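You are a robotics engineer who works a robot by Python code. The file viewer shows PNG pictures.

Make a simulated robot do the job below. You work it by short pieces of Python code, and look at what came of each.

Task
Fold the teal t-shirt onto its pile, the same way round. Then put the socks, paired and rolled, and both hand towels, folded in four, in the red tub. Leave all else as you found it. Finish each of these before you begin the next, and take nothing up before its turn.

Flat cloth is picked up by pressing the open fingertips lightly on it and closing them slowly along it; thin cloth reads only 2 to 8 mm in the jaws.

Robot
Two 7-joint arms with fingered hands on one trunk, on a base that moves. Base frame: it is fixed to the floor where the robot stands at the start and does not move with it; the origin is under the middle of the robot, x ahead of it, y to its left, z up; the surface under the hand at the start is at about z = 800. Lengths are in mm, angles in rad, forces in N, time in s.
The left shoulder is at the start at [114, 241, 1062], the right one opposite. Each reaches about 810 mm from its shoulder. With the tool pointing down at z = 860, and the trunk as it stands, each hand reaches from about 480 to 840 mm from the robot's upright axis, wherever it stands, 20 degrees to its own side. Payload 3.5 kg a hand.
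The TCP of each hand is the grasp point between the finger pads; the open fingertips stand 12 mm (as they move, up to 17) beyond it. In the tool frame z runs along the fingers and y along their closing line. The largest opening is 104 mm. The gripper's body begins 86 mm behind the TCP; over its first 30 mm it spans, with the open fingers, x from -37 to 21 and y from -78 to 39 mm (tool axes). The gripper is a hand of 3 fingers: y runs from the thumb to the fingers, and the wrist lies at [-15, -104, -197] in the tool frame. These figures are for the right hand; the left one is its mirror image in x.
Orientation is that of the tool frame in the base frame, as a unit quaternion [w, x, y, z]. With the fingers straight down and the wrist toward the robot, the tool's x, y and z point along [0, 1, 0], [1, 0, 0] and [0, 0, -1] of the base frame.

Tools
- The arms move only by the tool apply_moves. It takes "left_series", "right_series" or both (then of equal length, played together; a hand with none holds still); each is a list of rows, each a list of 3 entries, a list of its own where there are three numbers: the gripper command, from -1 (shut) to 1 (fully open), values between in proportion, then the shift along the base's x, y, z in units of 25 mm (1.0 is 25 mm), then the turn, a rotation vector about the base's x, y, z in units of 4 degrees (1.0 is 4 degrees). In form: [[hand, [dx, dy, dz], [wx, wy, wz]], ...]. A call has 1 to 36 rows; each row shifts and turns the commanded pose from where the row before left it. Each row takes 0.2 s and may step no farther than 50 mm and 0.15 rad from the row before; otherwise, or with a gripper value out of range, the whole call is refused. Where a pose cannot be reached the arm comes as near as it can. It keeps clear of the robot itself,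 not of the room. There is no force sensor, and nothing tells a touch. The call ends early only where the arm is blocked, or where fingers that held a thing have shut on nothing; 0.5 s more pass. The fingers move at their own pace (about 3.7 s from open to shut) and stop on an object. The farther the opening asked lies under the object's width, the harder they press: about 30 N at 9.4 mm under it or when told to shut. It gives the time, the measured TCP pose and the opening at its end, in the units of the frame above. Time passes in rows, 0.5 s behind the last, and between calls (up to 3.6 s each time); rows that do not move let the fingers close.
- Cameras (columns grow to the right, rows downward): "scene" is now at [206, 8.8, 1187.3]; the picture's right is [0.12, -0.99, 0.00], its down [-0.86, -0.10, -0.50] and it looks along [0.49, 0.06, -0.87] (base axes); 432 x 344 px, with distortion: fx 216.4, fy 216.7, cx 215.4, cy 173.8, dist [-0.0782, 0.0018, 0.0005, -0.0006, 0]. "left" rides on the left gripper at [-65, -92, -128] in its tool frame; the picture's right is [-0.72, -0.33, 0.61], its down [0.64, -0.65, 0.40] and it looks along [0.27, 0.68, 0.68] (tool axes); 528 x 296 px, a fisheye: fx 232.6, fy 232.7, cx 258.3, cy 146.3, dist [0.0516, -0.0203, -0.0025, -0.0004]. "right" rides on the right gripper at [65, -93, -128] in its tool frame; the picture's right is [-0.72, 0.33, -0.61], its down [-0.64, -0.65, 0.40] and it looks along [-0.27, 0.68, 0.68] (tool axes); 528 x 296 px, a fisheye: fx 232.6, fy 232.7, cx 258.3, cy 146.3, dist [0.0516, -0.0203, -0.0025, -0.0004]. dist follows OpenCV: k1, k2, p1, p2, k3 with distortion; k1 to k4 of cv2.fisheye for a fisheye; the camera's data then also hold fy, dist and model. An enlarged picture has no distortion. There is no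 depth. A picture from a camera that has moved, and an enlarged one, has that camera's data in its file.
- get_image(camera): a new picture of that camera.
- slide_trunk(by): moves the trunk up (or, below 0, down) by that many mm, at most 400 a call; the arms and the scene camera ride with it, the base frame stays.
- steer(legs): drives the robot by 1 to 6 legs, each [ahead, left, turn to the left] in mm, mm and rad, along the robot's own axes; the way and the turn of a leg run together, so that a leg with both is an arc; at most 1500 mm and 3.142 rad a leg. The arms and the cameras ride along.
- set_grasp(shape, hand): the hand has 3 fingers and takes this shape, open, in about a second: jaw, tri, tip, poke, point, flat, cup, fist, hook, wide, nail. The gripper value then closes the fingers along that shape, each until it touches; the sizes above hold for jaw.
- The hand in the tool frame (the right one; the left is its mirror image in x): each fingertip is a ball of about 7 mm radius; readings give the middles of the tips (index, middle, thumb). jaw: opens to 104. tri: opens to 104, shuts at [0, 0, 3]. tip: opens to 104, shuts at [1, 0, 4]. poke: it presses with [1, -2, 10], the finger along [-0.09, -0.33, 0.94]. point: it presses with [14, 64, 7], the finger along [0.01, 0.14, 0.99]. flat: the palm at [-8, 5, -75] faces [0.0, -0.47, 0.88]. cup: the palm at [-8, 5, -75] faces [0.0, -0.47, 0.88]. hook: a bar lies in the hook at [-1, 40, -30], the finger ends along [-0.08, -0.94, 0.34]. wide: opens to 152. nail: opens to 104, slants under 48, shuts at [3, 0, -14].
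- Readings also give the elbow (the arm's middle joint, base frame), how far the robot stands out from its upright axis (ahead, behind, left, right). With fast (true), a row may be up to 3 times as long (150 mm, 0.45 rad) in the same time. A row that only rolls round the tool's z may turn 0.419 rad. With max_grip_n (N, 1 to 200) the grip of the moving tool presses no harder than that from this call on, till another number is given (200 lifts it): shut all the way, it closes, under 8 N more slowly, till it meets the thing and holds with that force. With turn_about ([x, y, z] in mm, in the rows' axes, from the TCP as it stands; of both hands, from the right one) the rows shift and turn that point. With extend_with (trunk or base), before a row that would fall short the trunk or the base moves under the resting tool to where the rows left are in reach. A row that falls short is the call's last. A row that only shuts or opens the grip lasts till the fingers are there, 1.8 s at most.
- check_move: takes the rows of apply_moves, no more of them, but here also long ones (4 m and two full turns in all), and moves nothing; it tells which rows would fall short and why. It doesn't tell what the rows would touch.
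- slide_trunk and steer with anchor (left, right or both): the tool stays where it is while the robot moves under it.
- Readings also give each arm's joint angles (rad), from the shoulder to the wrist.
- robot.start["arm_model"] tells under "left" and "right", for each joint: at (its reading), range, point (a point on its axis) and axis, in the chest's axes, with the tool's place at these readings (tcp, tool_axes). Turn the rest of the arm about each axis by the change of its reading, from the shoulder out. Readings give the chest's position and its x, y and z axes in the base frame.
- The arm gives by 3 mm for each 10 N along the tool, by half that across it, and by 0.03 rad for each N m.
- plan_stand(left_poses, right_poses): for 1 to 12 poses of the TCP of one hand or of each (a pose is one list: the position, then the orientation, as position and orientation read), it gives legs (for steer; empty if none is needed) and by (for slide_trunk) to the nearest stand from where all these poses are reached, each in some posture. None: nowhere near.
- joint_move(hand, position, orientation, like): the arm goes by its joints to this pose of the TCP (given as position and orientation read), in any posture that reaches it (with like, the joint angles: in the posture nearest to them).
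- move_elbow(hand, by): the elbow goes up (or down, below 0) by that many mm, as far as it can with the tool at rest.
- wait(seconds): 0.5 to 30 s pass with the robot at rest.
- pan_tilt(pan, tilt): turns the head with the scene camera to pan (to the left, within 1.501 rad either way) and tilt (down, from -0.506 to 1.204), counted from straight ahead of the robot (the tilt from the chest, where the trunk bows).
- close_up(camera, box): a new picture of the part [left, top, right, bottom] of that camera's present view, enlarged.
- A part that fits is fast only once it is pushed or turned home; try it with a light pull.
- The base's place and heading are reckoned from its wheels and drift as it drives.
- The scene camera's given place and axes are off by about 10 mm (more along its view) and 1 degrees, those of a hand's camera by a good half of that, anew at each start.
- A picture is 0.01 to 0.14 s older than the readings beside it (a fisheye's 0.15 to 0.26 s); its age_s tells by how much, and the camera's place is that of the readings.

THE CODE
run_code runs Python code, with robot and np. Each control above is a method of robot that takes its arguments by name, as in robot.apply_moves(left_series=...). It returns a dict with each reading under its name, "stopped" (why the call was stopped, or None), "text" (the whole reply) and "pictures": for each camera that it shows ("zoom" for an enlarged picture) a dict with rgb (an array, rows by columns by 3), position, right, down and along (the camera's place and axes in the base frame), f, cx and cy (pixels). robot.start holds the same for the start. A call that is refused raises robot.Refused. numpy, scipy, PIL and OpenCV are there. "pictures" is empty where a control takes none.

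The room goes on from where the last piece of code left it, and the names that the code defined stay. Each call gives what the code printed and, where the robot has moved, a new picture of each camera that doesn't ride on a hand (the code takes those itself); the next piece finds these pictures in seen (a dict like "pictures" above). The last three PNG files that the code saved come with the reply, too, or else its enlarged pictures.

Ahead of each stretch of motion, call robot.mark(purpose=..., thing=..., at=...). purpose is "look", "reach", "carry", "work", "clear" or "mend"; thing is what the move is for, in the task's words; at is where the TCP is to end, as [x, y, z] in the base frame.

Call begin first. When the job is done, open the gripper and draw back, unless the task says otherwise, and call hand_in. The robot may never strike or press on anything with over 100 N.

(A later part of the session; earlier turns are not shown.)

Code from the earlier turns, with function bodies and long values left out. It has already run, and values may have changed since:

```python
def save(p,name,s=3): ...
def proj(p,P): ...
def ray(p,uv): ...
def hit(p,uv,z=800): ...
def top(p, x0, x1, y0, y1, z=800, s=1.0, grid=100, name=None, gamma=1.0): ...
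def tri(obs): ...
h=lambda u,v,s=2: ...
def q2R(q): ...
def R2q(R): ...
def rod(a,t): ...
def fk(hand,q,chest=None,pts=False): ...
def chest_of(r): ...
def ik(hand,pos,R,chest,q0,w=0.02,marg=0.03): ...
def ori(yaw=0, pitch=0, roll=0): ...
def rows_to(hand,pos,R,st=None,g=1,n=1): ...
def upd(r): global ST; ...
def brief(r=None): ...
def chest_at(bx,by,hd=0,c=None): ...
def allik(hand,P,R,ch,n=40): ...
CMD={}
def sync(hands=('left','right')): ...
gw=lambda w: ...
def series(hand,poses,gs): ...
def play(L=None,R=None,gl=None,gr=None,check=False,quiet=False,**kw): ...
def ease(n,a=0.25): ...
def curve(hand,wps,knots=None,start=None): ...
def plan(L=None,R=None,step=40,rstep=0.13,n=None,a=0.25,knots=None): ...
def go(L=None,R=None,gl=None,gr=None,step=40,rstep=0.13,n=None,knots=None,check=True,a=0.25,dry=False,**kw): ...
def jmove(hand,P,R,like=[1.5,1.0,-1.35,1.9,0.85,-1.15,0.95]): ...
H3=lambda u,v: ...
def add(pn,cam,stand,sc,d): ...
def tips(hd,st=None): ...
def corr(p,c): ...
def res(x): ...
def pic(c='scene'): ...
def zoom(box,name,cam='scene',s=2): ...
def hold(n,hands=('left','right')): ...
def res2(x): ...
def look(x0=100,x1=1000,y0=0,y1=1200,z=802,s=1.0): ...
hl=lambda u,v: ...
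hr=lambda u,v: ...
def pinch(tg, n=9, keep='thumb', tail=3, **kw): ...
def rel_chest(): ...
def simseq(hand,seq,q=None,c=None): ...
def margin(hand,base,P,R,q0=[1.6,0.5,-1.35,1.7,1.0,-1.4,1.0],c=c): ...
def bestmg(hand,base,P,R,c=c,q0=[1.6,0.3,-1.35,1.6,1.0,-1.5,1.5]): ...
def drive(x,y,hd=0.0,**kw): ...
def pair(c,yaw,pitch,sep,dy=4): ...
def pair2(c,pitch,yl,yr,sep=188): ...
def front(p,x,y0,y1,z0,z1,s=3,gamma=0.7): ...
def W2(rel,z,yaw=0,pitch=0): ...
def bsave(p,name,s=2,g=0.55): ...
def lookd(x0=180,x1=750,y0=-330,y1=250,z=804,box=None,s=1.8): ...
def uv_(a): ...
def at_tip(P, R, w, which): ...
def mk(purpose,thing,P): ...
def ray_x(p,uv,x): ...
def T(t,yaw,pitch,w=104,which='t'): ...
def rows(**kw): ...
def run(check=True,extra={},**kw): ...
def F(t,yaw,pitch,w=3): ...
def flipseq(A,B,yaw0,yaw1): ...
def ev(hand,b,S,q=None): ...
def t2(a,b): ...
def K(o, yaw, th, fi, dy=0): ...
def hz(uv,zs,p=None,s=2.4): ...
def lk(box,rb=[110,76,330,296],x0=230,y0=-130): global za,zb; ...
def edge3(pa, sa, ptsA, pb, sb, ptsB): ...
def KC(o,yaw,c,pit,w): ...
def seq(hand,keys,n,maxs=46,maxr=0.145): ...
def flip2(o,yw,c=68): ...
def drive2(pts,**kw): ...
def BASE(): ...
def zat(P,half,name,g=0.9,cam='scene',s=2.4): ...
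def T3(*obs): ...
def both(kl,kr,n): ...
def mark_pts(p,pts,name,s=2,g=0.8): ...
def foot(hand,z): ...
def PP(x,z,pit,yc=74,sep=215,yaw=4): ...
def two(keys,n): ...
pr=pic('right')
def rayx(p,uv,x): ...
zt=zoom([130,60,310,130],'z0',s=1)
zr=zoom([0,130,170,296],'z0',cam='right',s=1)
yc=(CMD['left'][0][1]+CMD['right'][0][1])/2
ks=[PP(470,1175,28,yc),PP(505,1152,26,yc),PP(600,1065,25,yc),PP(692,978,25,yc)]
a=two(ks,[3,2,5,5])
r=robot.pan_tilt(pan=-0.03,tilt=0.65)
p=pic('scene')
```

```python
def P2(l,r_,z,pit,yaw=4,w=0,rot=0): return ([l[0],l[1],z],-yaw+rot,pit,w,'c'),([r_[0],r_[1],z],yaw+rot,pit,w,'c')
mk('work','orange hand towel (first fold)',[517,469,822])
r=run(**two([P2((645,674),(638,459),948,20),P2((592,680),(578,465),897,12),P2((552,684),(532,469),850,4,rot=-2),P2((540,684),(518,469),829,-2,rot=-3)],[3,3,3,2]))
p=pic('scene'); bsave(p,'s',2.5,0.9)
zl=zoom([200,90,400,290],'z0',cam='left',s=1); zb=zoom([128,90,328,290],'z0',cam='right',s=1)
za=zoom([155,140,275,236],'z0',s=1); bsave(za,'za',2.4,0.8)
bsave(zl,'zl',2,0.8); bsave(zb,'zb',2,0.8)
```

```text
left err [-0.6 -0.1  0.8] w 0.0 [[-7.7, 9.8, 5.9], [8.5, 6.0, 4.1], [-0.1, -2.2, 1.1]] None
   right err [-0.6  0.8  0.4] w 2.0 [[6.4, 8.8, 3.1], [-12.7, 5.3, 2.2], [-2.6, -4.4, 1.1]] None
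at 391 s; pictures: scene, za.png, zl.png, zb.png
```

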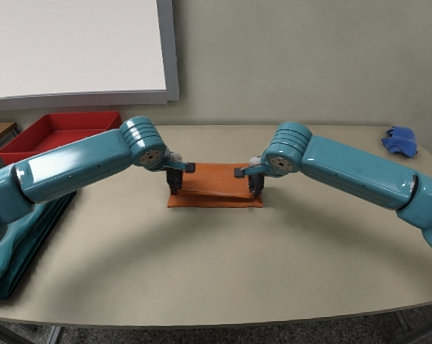

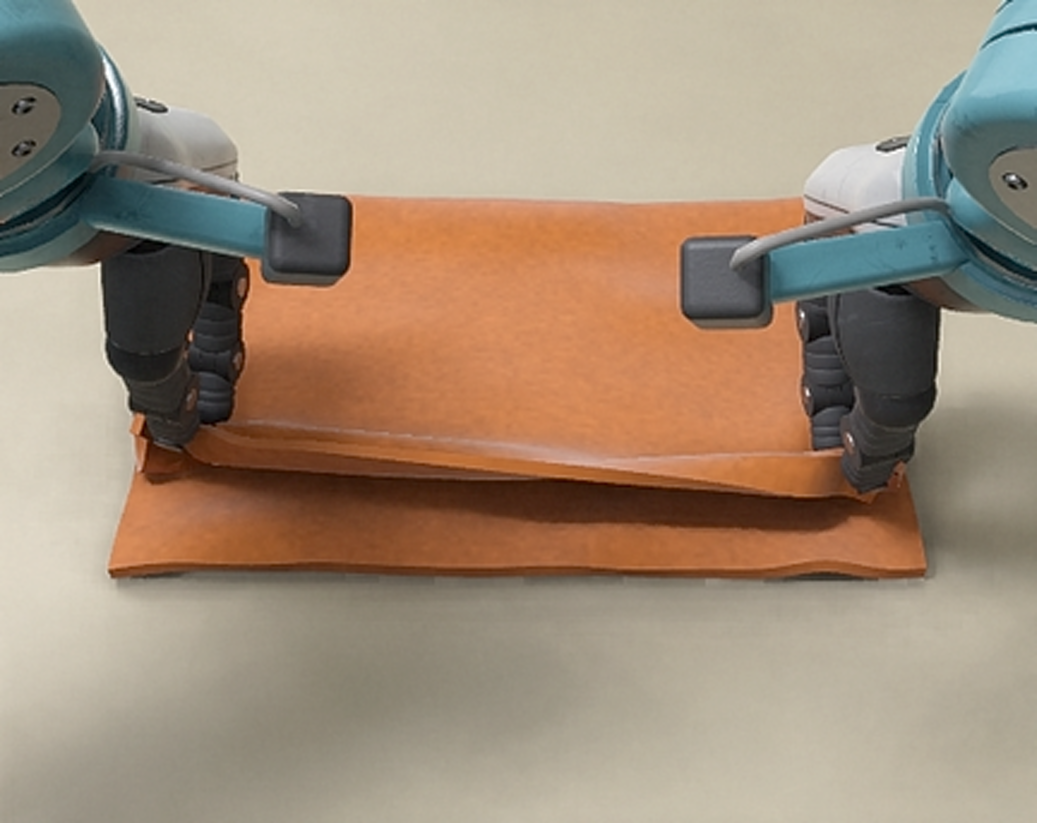

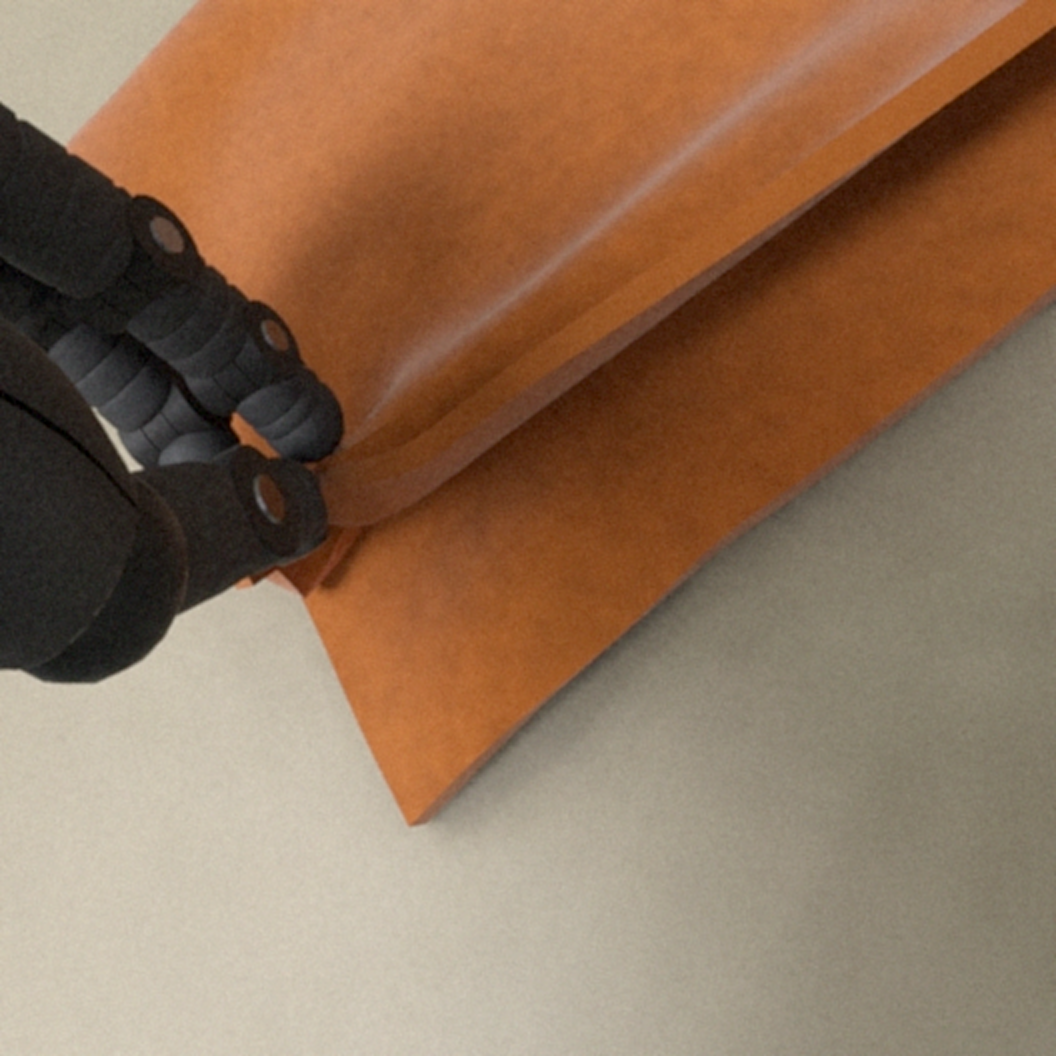

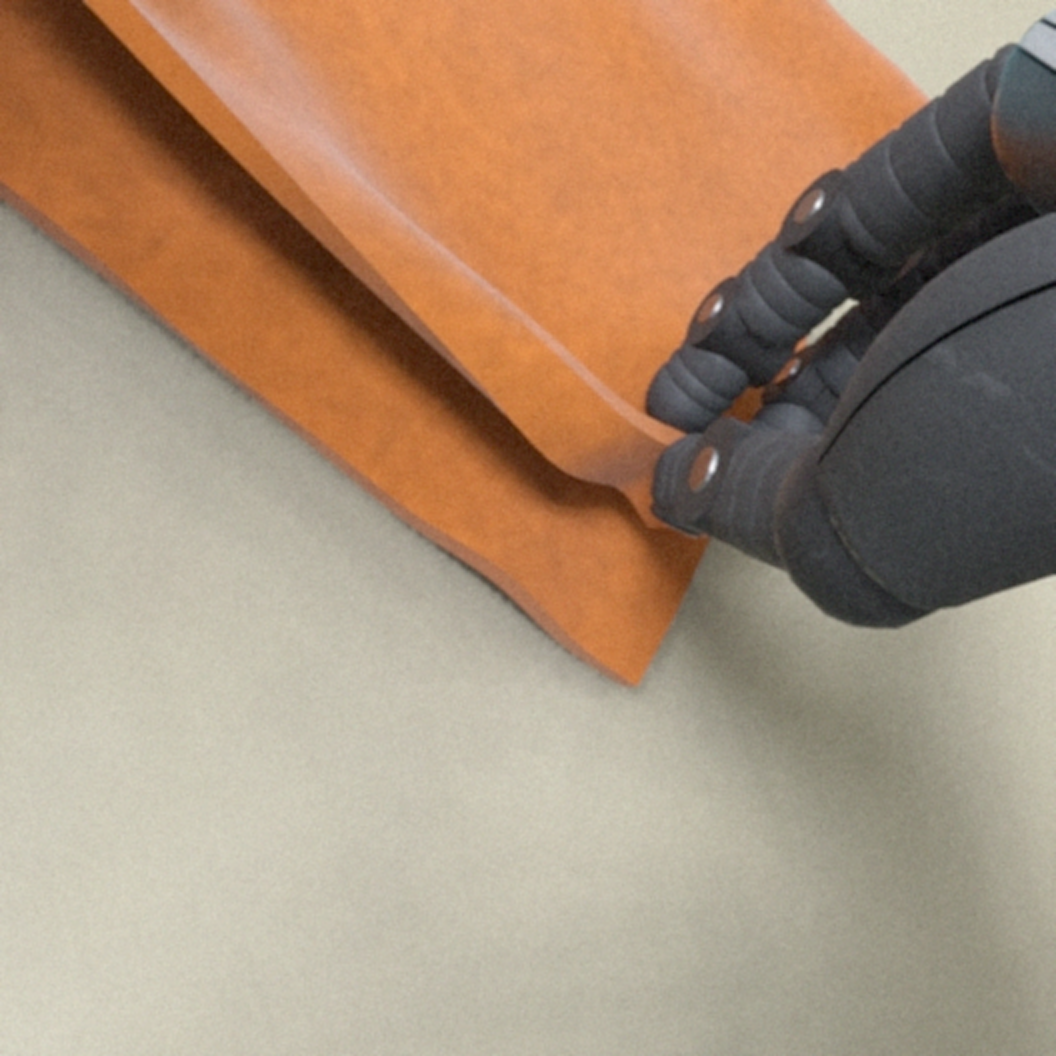

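```python
for nm,pp,s,uv in [('L',zl,2,(414,825)),('R',zb,2,(638,686)),('Ls',za,2.4,(110,574)),('Rs',za,2.4,(926,574))]:
    print(nm,np.round(hit(pp,(uv[0]/s,uv[1]/s),803)[0],1))
hz((520,200),(815,822,830)); print(tips('left'),tips('right'))
T3((za,2.4,(135,415)),(zl,2,(240,586))); T3((za,2.4,(143,473)),(zl,2,(305,596)))
```

```text
L [498.5 702.6 803. ]
R [491.  449.7 803. ]
Ls [496.4 701.3 803. ]
Rs [489.7 449.7 803. ]
(520, 200) [[672.0, 569.0, 815.0], [663.0, 569.0, 822.0], [652.0, 570.0, 830.0]]
[[548.01766116 675.10766824 823.5894591 ]
 [546.24757119 691.6379242  825.5226997 ]
 [537.17098288 684.06982859 828.76915523]] [[525.97070117 476.36280949 826.01139954]
 [522.8799808  457.20032239 827.06806208]
 [513.02038718 467.11016519 828.44408144]]
[528.9 692.8 838.1] [1.1 1.1]
[535.3 696.  808.9] [1. 1.]
at 391 s; pictures: none, as the robot has not moved
```

```python
fl=[542,682,819]; fr=[522,467,819]
def FF(dz,w,pit,dx=0): return ([fl[0]+dx,fl[1],fl[2]+dz],-7,pit,w,'f'),([fr[0]+dx,fr[1],fr[2]+dz],1,pit,w,'f')
r=run(**two([FF(0,0,-10)],[2]))
mk('clear','orange hand towel',[520,440,900])
r=run(**two([FF(0,22,-8),FF(0,46,-8),FF(30,50,-6),(([515,720,925],-10,0,50,'c'),([520,450,905],15,0,50,'c'))],[4,4,2,3]))
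za=zoom([155,140,275,236],'z0',s=1); bsave(za,'za',2.4,0.8)
zb=zoom([60,60,290,290],'z0',cam='right',s=1); bsave(zb,'zb',2,0.8)
top(za,400,750,380,780,808,2.5,50,'t',0.9)
```

```text
left err [ 0.1 -0.9  1.4] w 0.0 [[-7.7, 9.8, 5.9], [8.5, 6.0, 4.1], [-0.1, -2.2, 1.1]] None
   right err [ 0.2  0.5 -0. ] w 2.0 [[6.4, 8.8, 3.1], [-12.7, 5.3, 2.2], [-2.6, -4.4, 1.1]] None
   left err [-0.5 -1.1 -1.1] w 48.5 [[-5.7, 31.8, 4.7], [10.6, 31.7, 3.9], [-0.4, -32.6, 3.2]] None
   right err [ 0.2 -0.3  0.6] w 49.0 [[6.3, 32.5, 3.9], [-10.6, 32.9, 4.1], [-1.2, -32.8, 3.1]] None
at 396 s; pictures: scene, z0.png, zb.png, t.png
```

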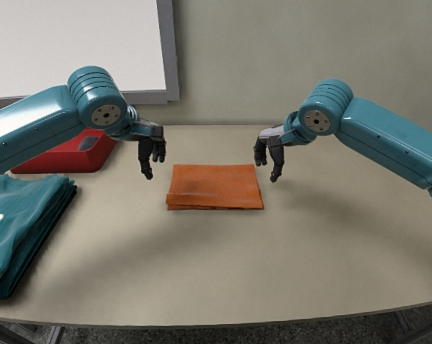

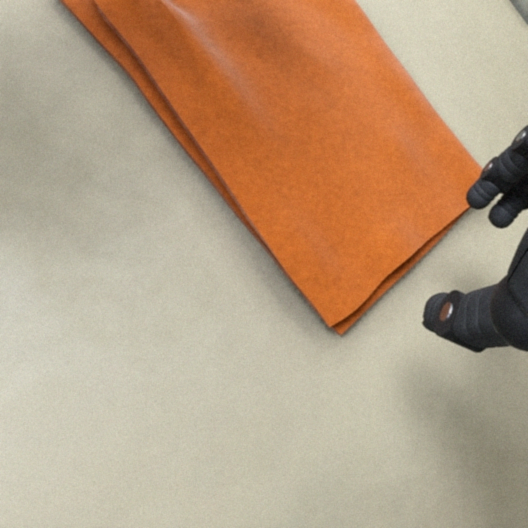

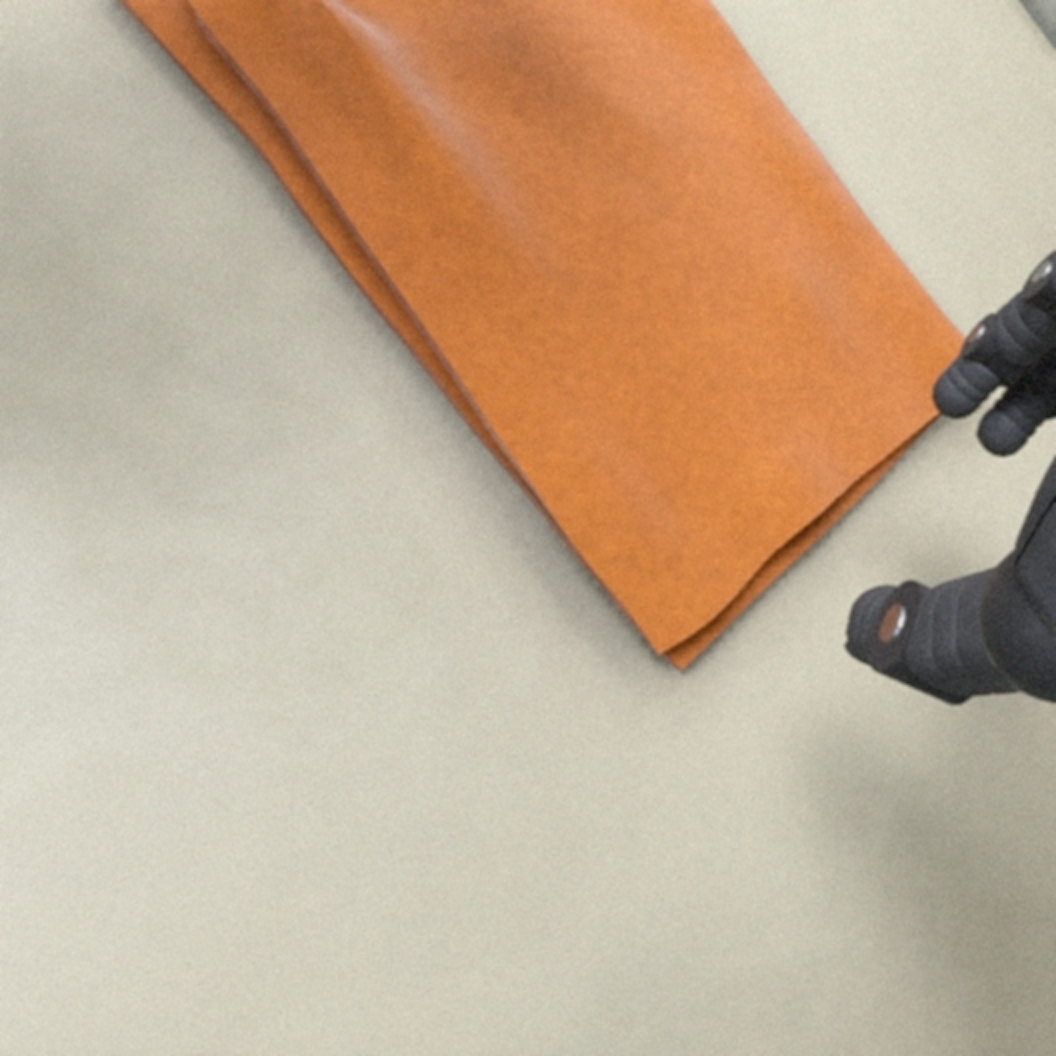

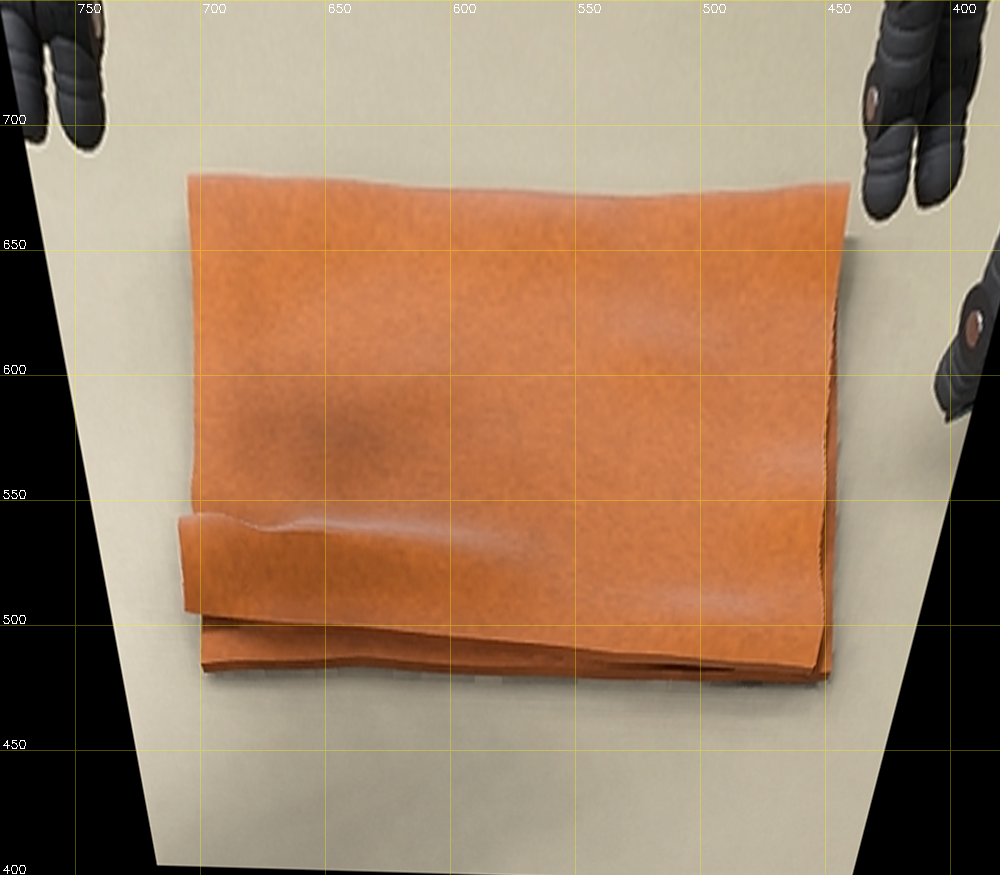

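```python
zl=zat([560,660,810],75,'zl',cam='left',s=2,g=0.8); bsave(za,'za',2.4,0.8)
```

```text
at 396 s; pictures: z0.png, zl.png, za.png
```

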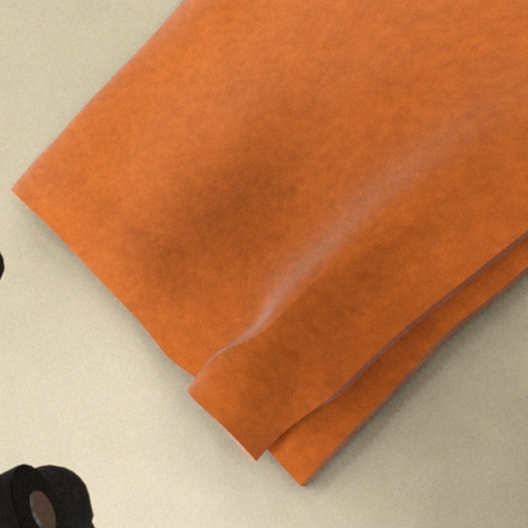

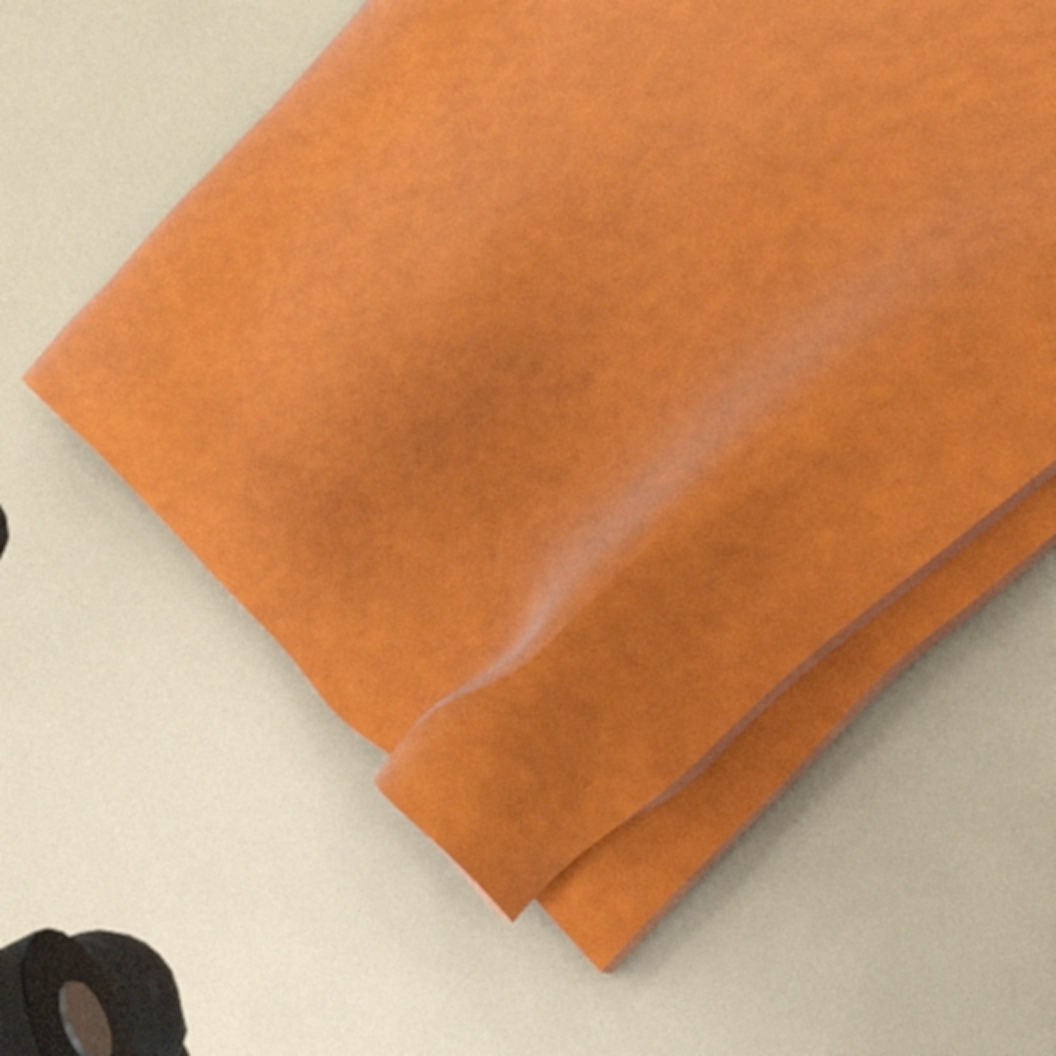

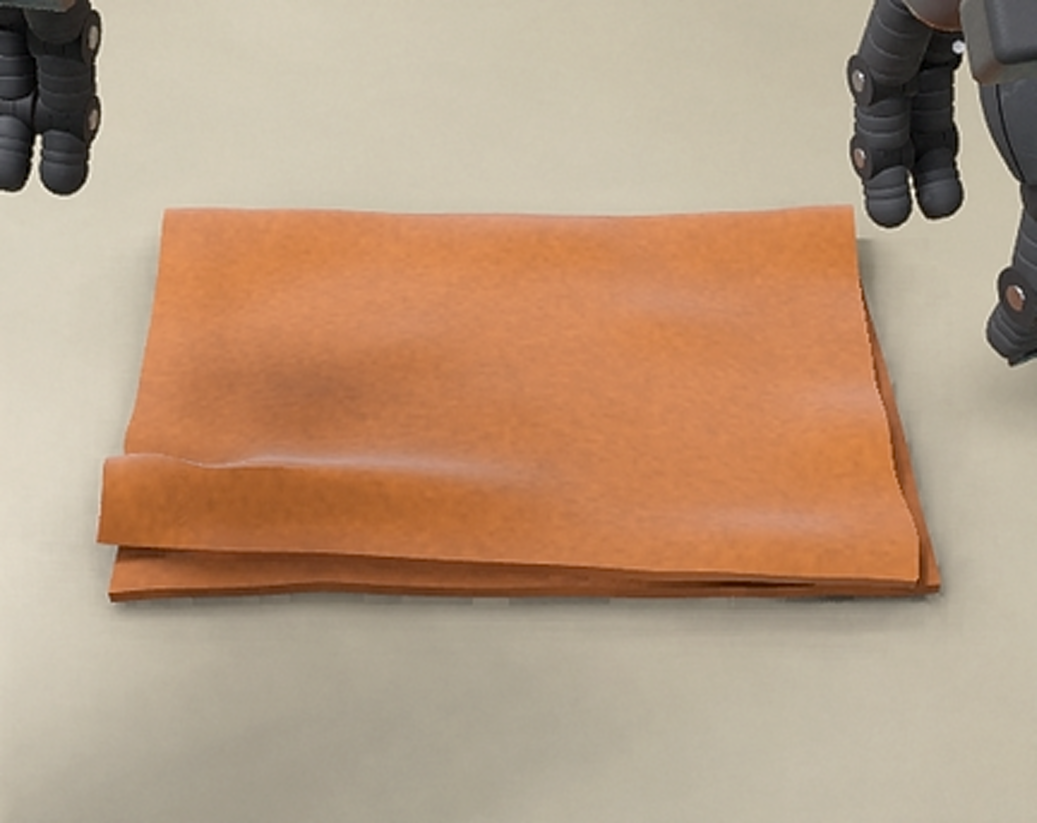

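```python
mk('reach','orange hand towel (centre line)',[578,576,818])
r=run(**both([([400,820,1000],-10,0,50,'c')],[([515,540,905],80,0,70,'c')],[8]))
drive2([(-25,580,0.65)],anchor='right')
r=robot.pan_tilt(pan=-0.65,tilt=0.75); upd(r)
r=run(right=seq('right',[([578,576,865],89,0,70,'c')],[3])); brief()
p=pic('scene'); bsave(p,'s',2.5,0.9)
zb=zoom([30,0,330,296],'z0',cam='right',s=1); mark_pts(zb,foot('right',809),'zb')
top(p,400,750,380,780,808,2.5,50,'t',0.9)
```

```text
left err [-0.7 -0.5 -1.2] w 48.5 [[-5.7, 31.8, 4.7], [10.6, 31.7, 3.9], [-0.4, -32.6, 3.2]] None
   right err [ 0.2 -0.5 -0.1] w 69.2 [[5.6, 42.2, 3.4], [-10.4, 40.5, 3.6], [0.0, -42.8, 3.5]] None
base [-24.9, 581.7, 0.639] None
   right err [-0.1 -0.3  0.6] w 69.2 [[5.6, 42.2, 3.4], [-10.4, 40.5, 3.6], [0.0, -42.8, 3.5]] None
t 406.9 stopped None base [-24.9, 581.7, 0.641] chest [49.8, 641.4, 1065.3] trunk [-159.0, 595.0]
  left [266.3, 1078.6, 999.0] [0.0, 0.52, 0.854, 0.0] w 48.5 q [1.946, 0.995, -1.203, 2.086, 1.33, -1.546, 0.901] elb [-71.0, 1148.0, 1090.0]
  right [577.9, 575.7, 865.6] [0.0, 0.01, 1.0, -0.001] w 69.2 q [1.372, 1.501, -1.068, 1.908, 1.899, -1.063, -0.599] elb [424.0, 247.0, 1051.0]
at 407 s; pictures: scene, z0.png, zb.png, t.png
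```

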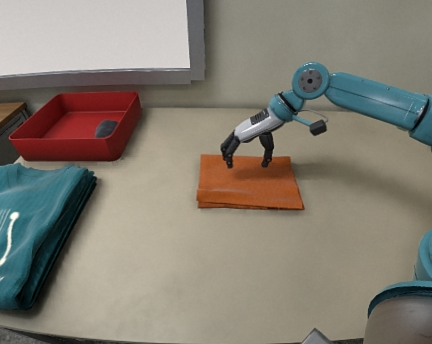

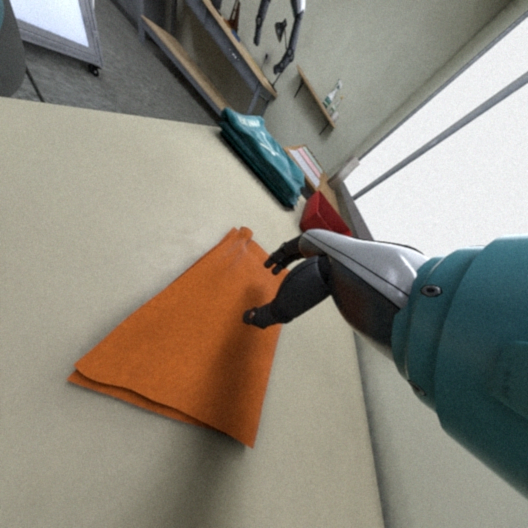

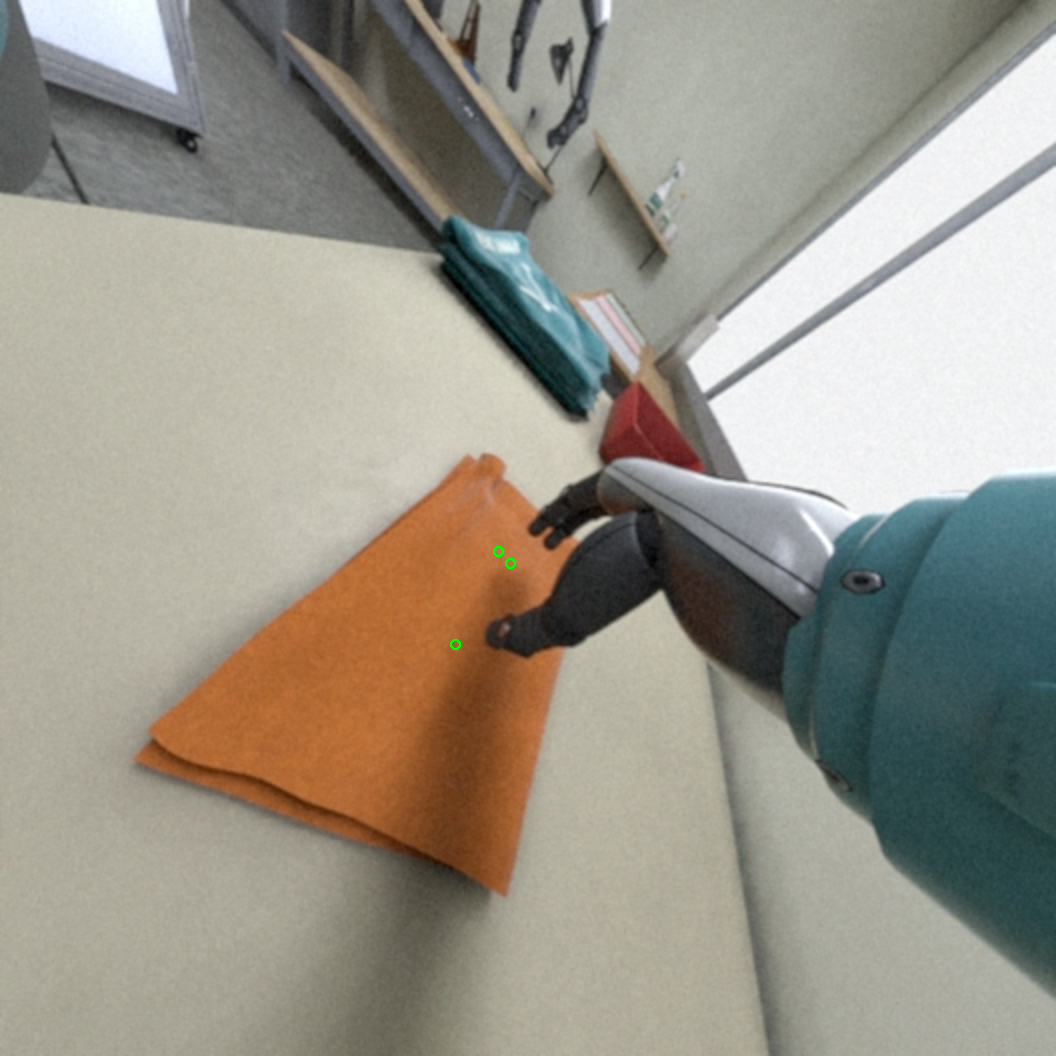

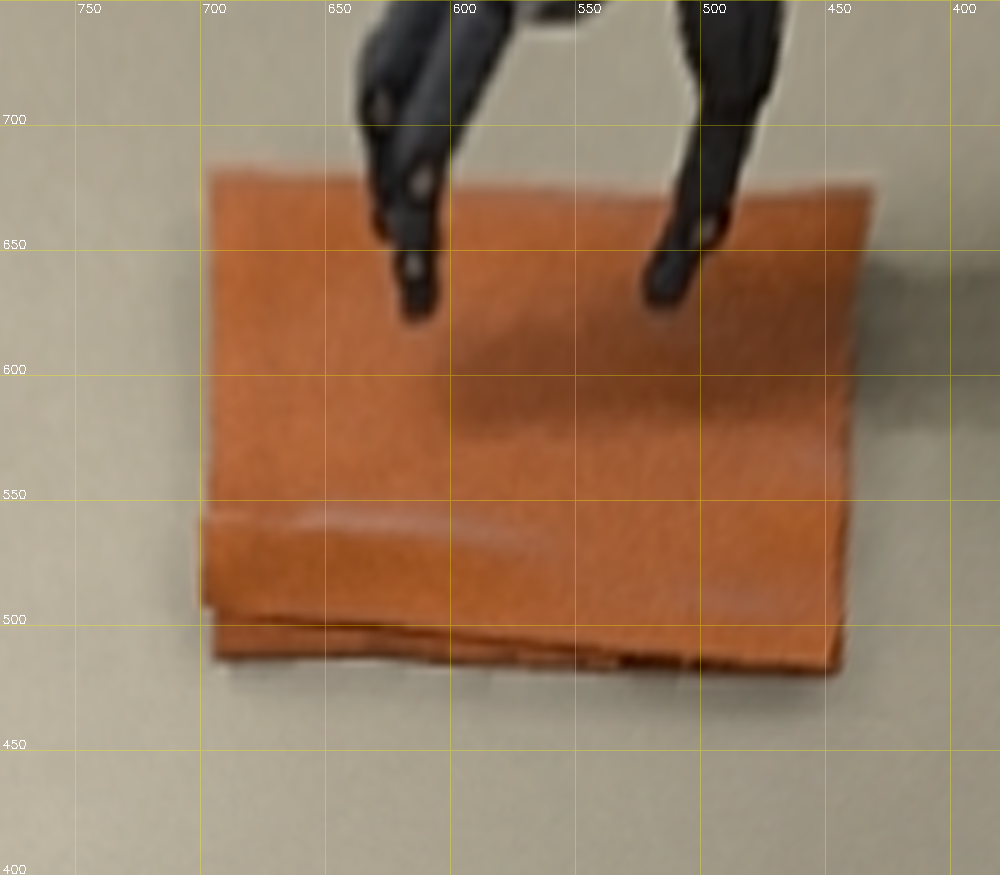

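```python
for uv,z in [((137,762),803),((505,895),815),((468,457),803),((150,735),809)]: print(np.round(hit(zb,(uv[0]/2,uv[1]/2),z)[0],1))
za=zoom([185,130,315,234],'z0',s=1); bsave(za,'za',2.4,0.8); top(za,450,700,400,740,808,3,20,'t',0.9)
```

```text
[487.1 444.2 803. ]
[665.2 439.3 815. ]
[495.4 695.3 803. ]
[484.2 452.5 809. ]
at 407 s; pictures: z0.png, za.png, t.png
```

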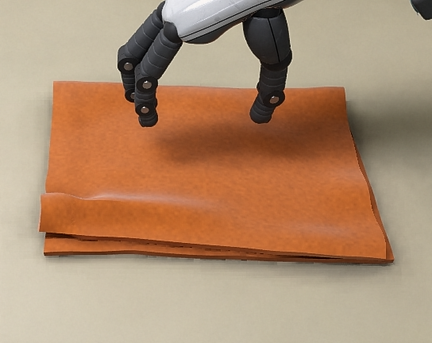

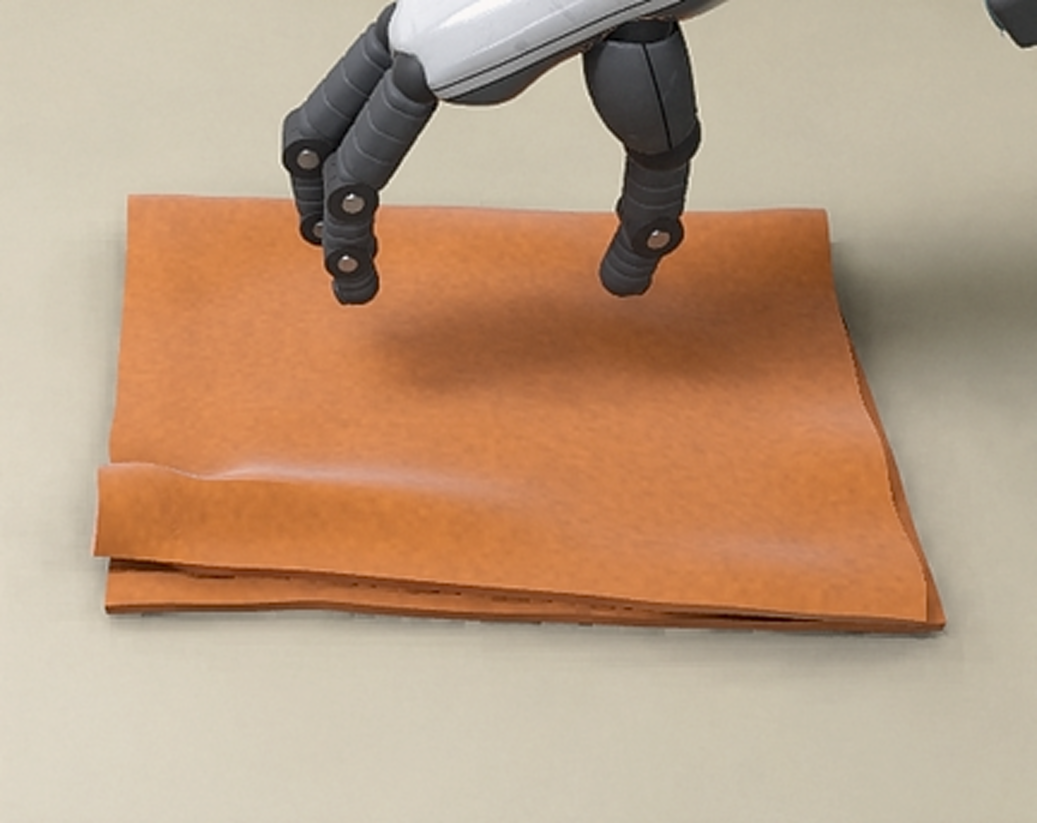

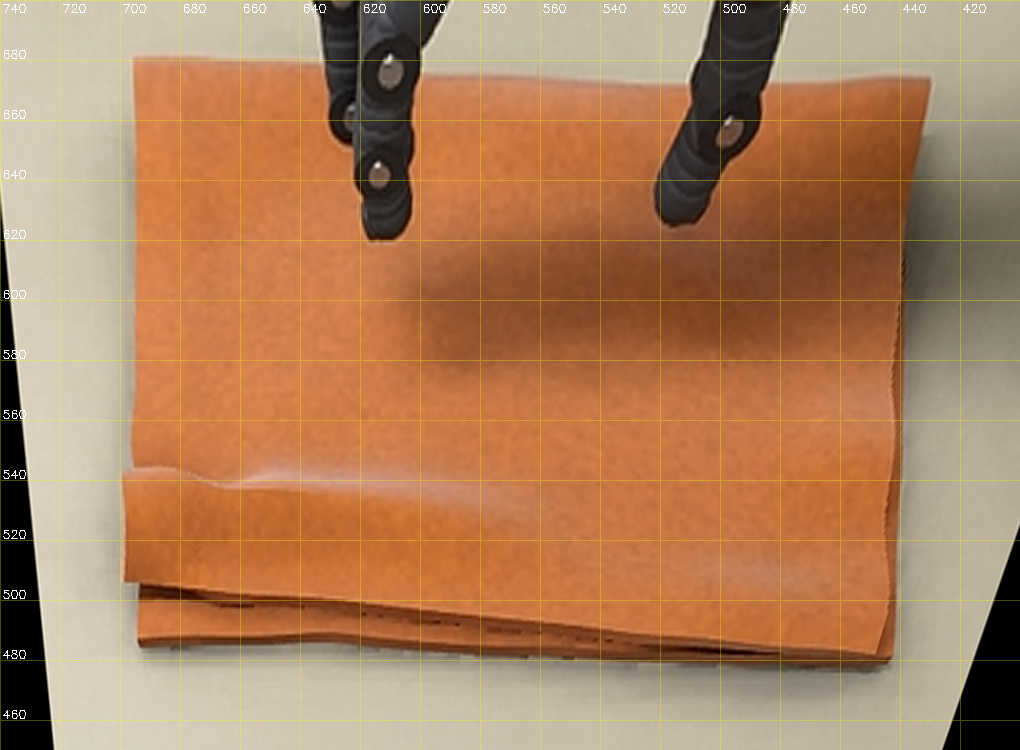

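```python
c=[579,569]
r=run(right=seq('right',[([*c,832],88.5,1,70,'c'),([*c,816.5],88.5,1,70,'c')],[2,2]))
r=run(right=seq('right',[([*c,816.5],88.5,1,0,'c'),([*c,816.5],88.5,1,0,'c')],[14,1]))
mk('work','orange hand towel (second fold)',[579,569,980])
r=run(right=seq('right',[([*c,850],88.5,1,0,'c')],[3]))
za=zoom([185,120,315,224],'z0',s=1); bsave(za,'za',2.4,0.8); top(za,450,700,400,740,808,3,20,'t',0.9)
zb=zoom([70,40,330,296],'z0',cam='right',s=1); bsave(zb,'zb',2,0.8)
```

```text
right err [ 0.2 -0.8  1.8] w 69.2 [[5.6, 42.2, 3.4], [-10.4, 40.5, 3.6], [0.0, -42.8, 3.5]] None
   right err [-0.9 -0.5  3. ] w 8.5 [[3.9, 11.4, 3.0], [-11.4, 11.3, 3.2], [-1.9, -4.7, 0.1]] None
   right err [-0.5 -1.1  0.6] w 5.0 [[7.5, 10.7, 3.7], [-10.1, 10.5, 3.6], [-1.1, -5.5, 1.0]] None
at 415 s; pictures: scene, t.png, z0.png, zb.png
```

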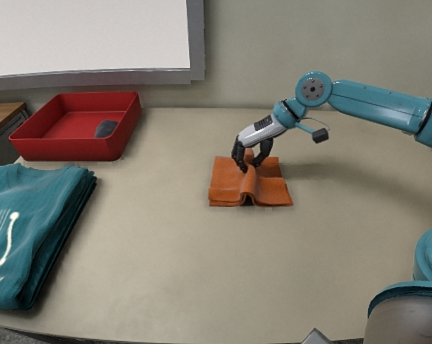

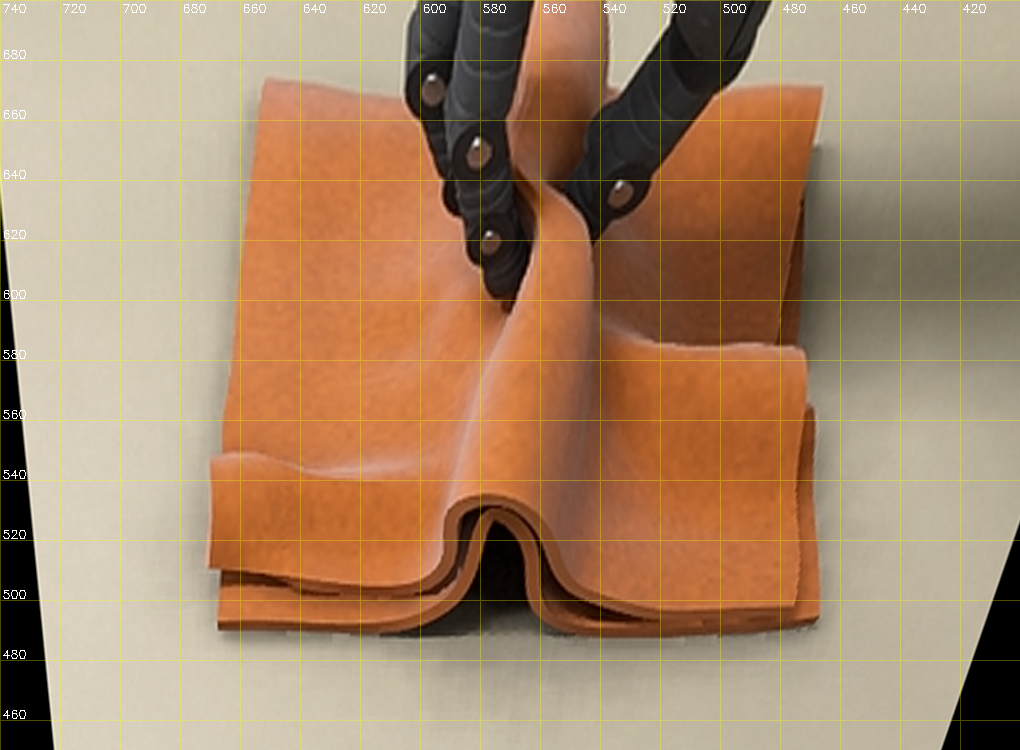

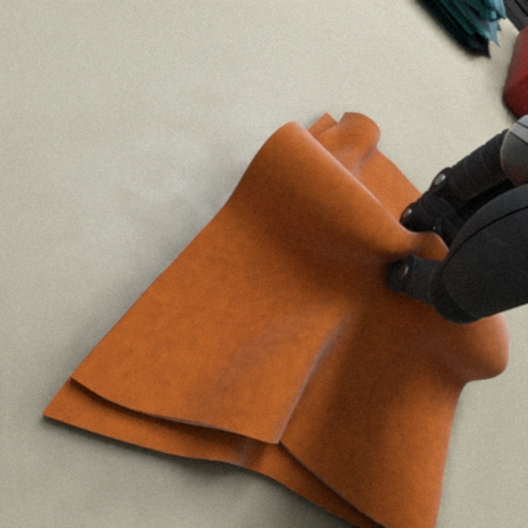

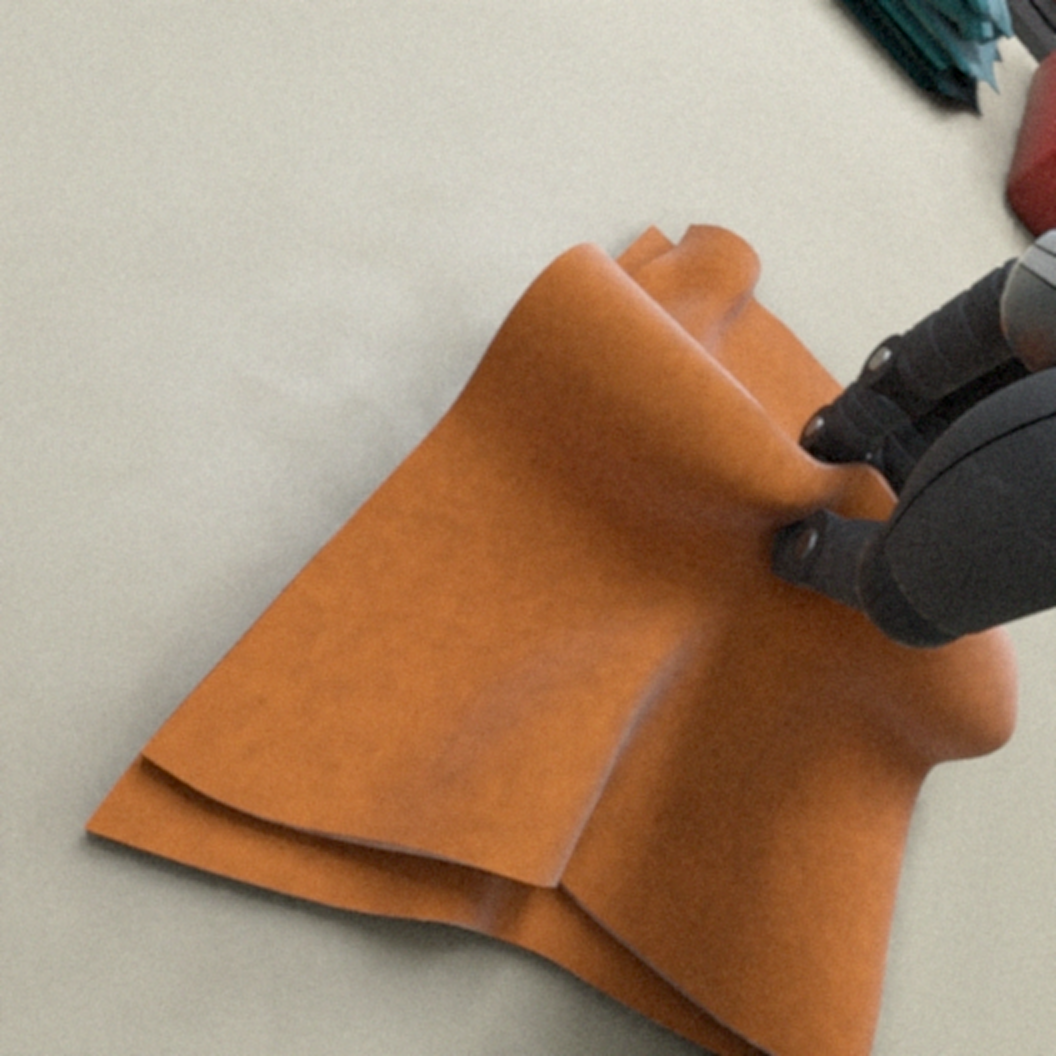

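```python
r=run(right=seq('right',[([*c,900],88.5,1,0,'c'),([c[0],c[1]+5,985],88.5,5,0,'c')],[4,4]))
za=zoom([175,60,325,180],'z0',s=1); bsave(za,'za',2.4,0.8)
zb=zoom([70,40,330,296],'z0',cam='right',s=1); bsave(zb,'zb',2,0.8)
```

```text
right err [-0.3 -0.4  0.6] w 4.8 [[7.5, 10.7, 3.7], [-10.2, 11.7, 5.0], [-1.1, -5.5, 1.0]] None
at 417 s; pictures: scene, za.png, z0.png, zb.png
```

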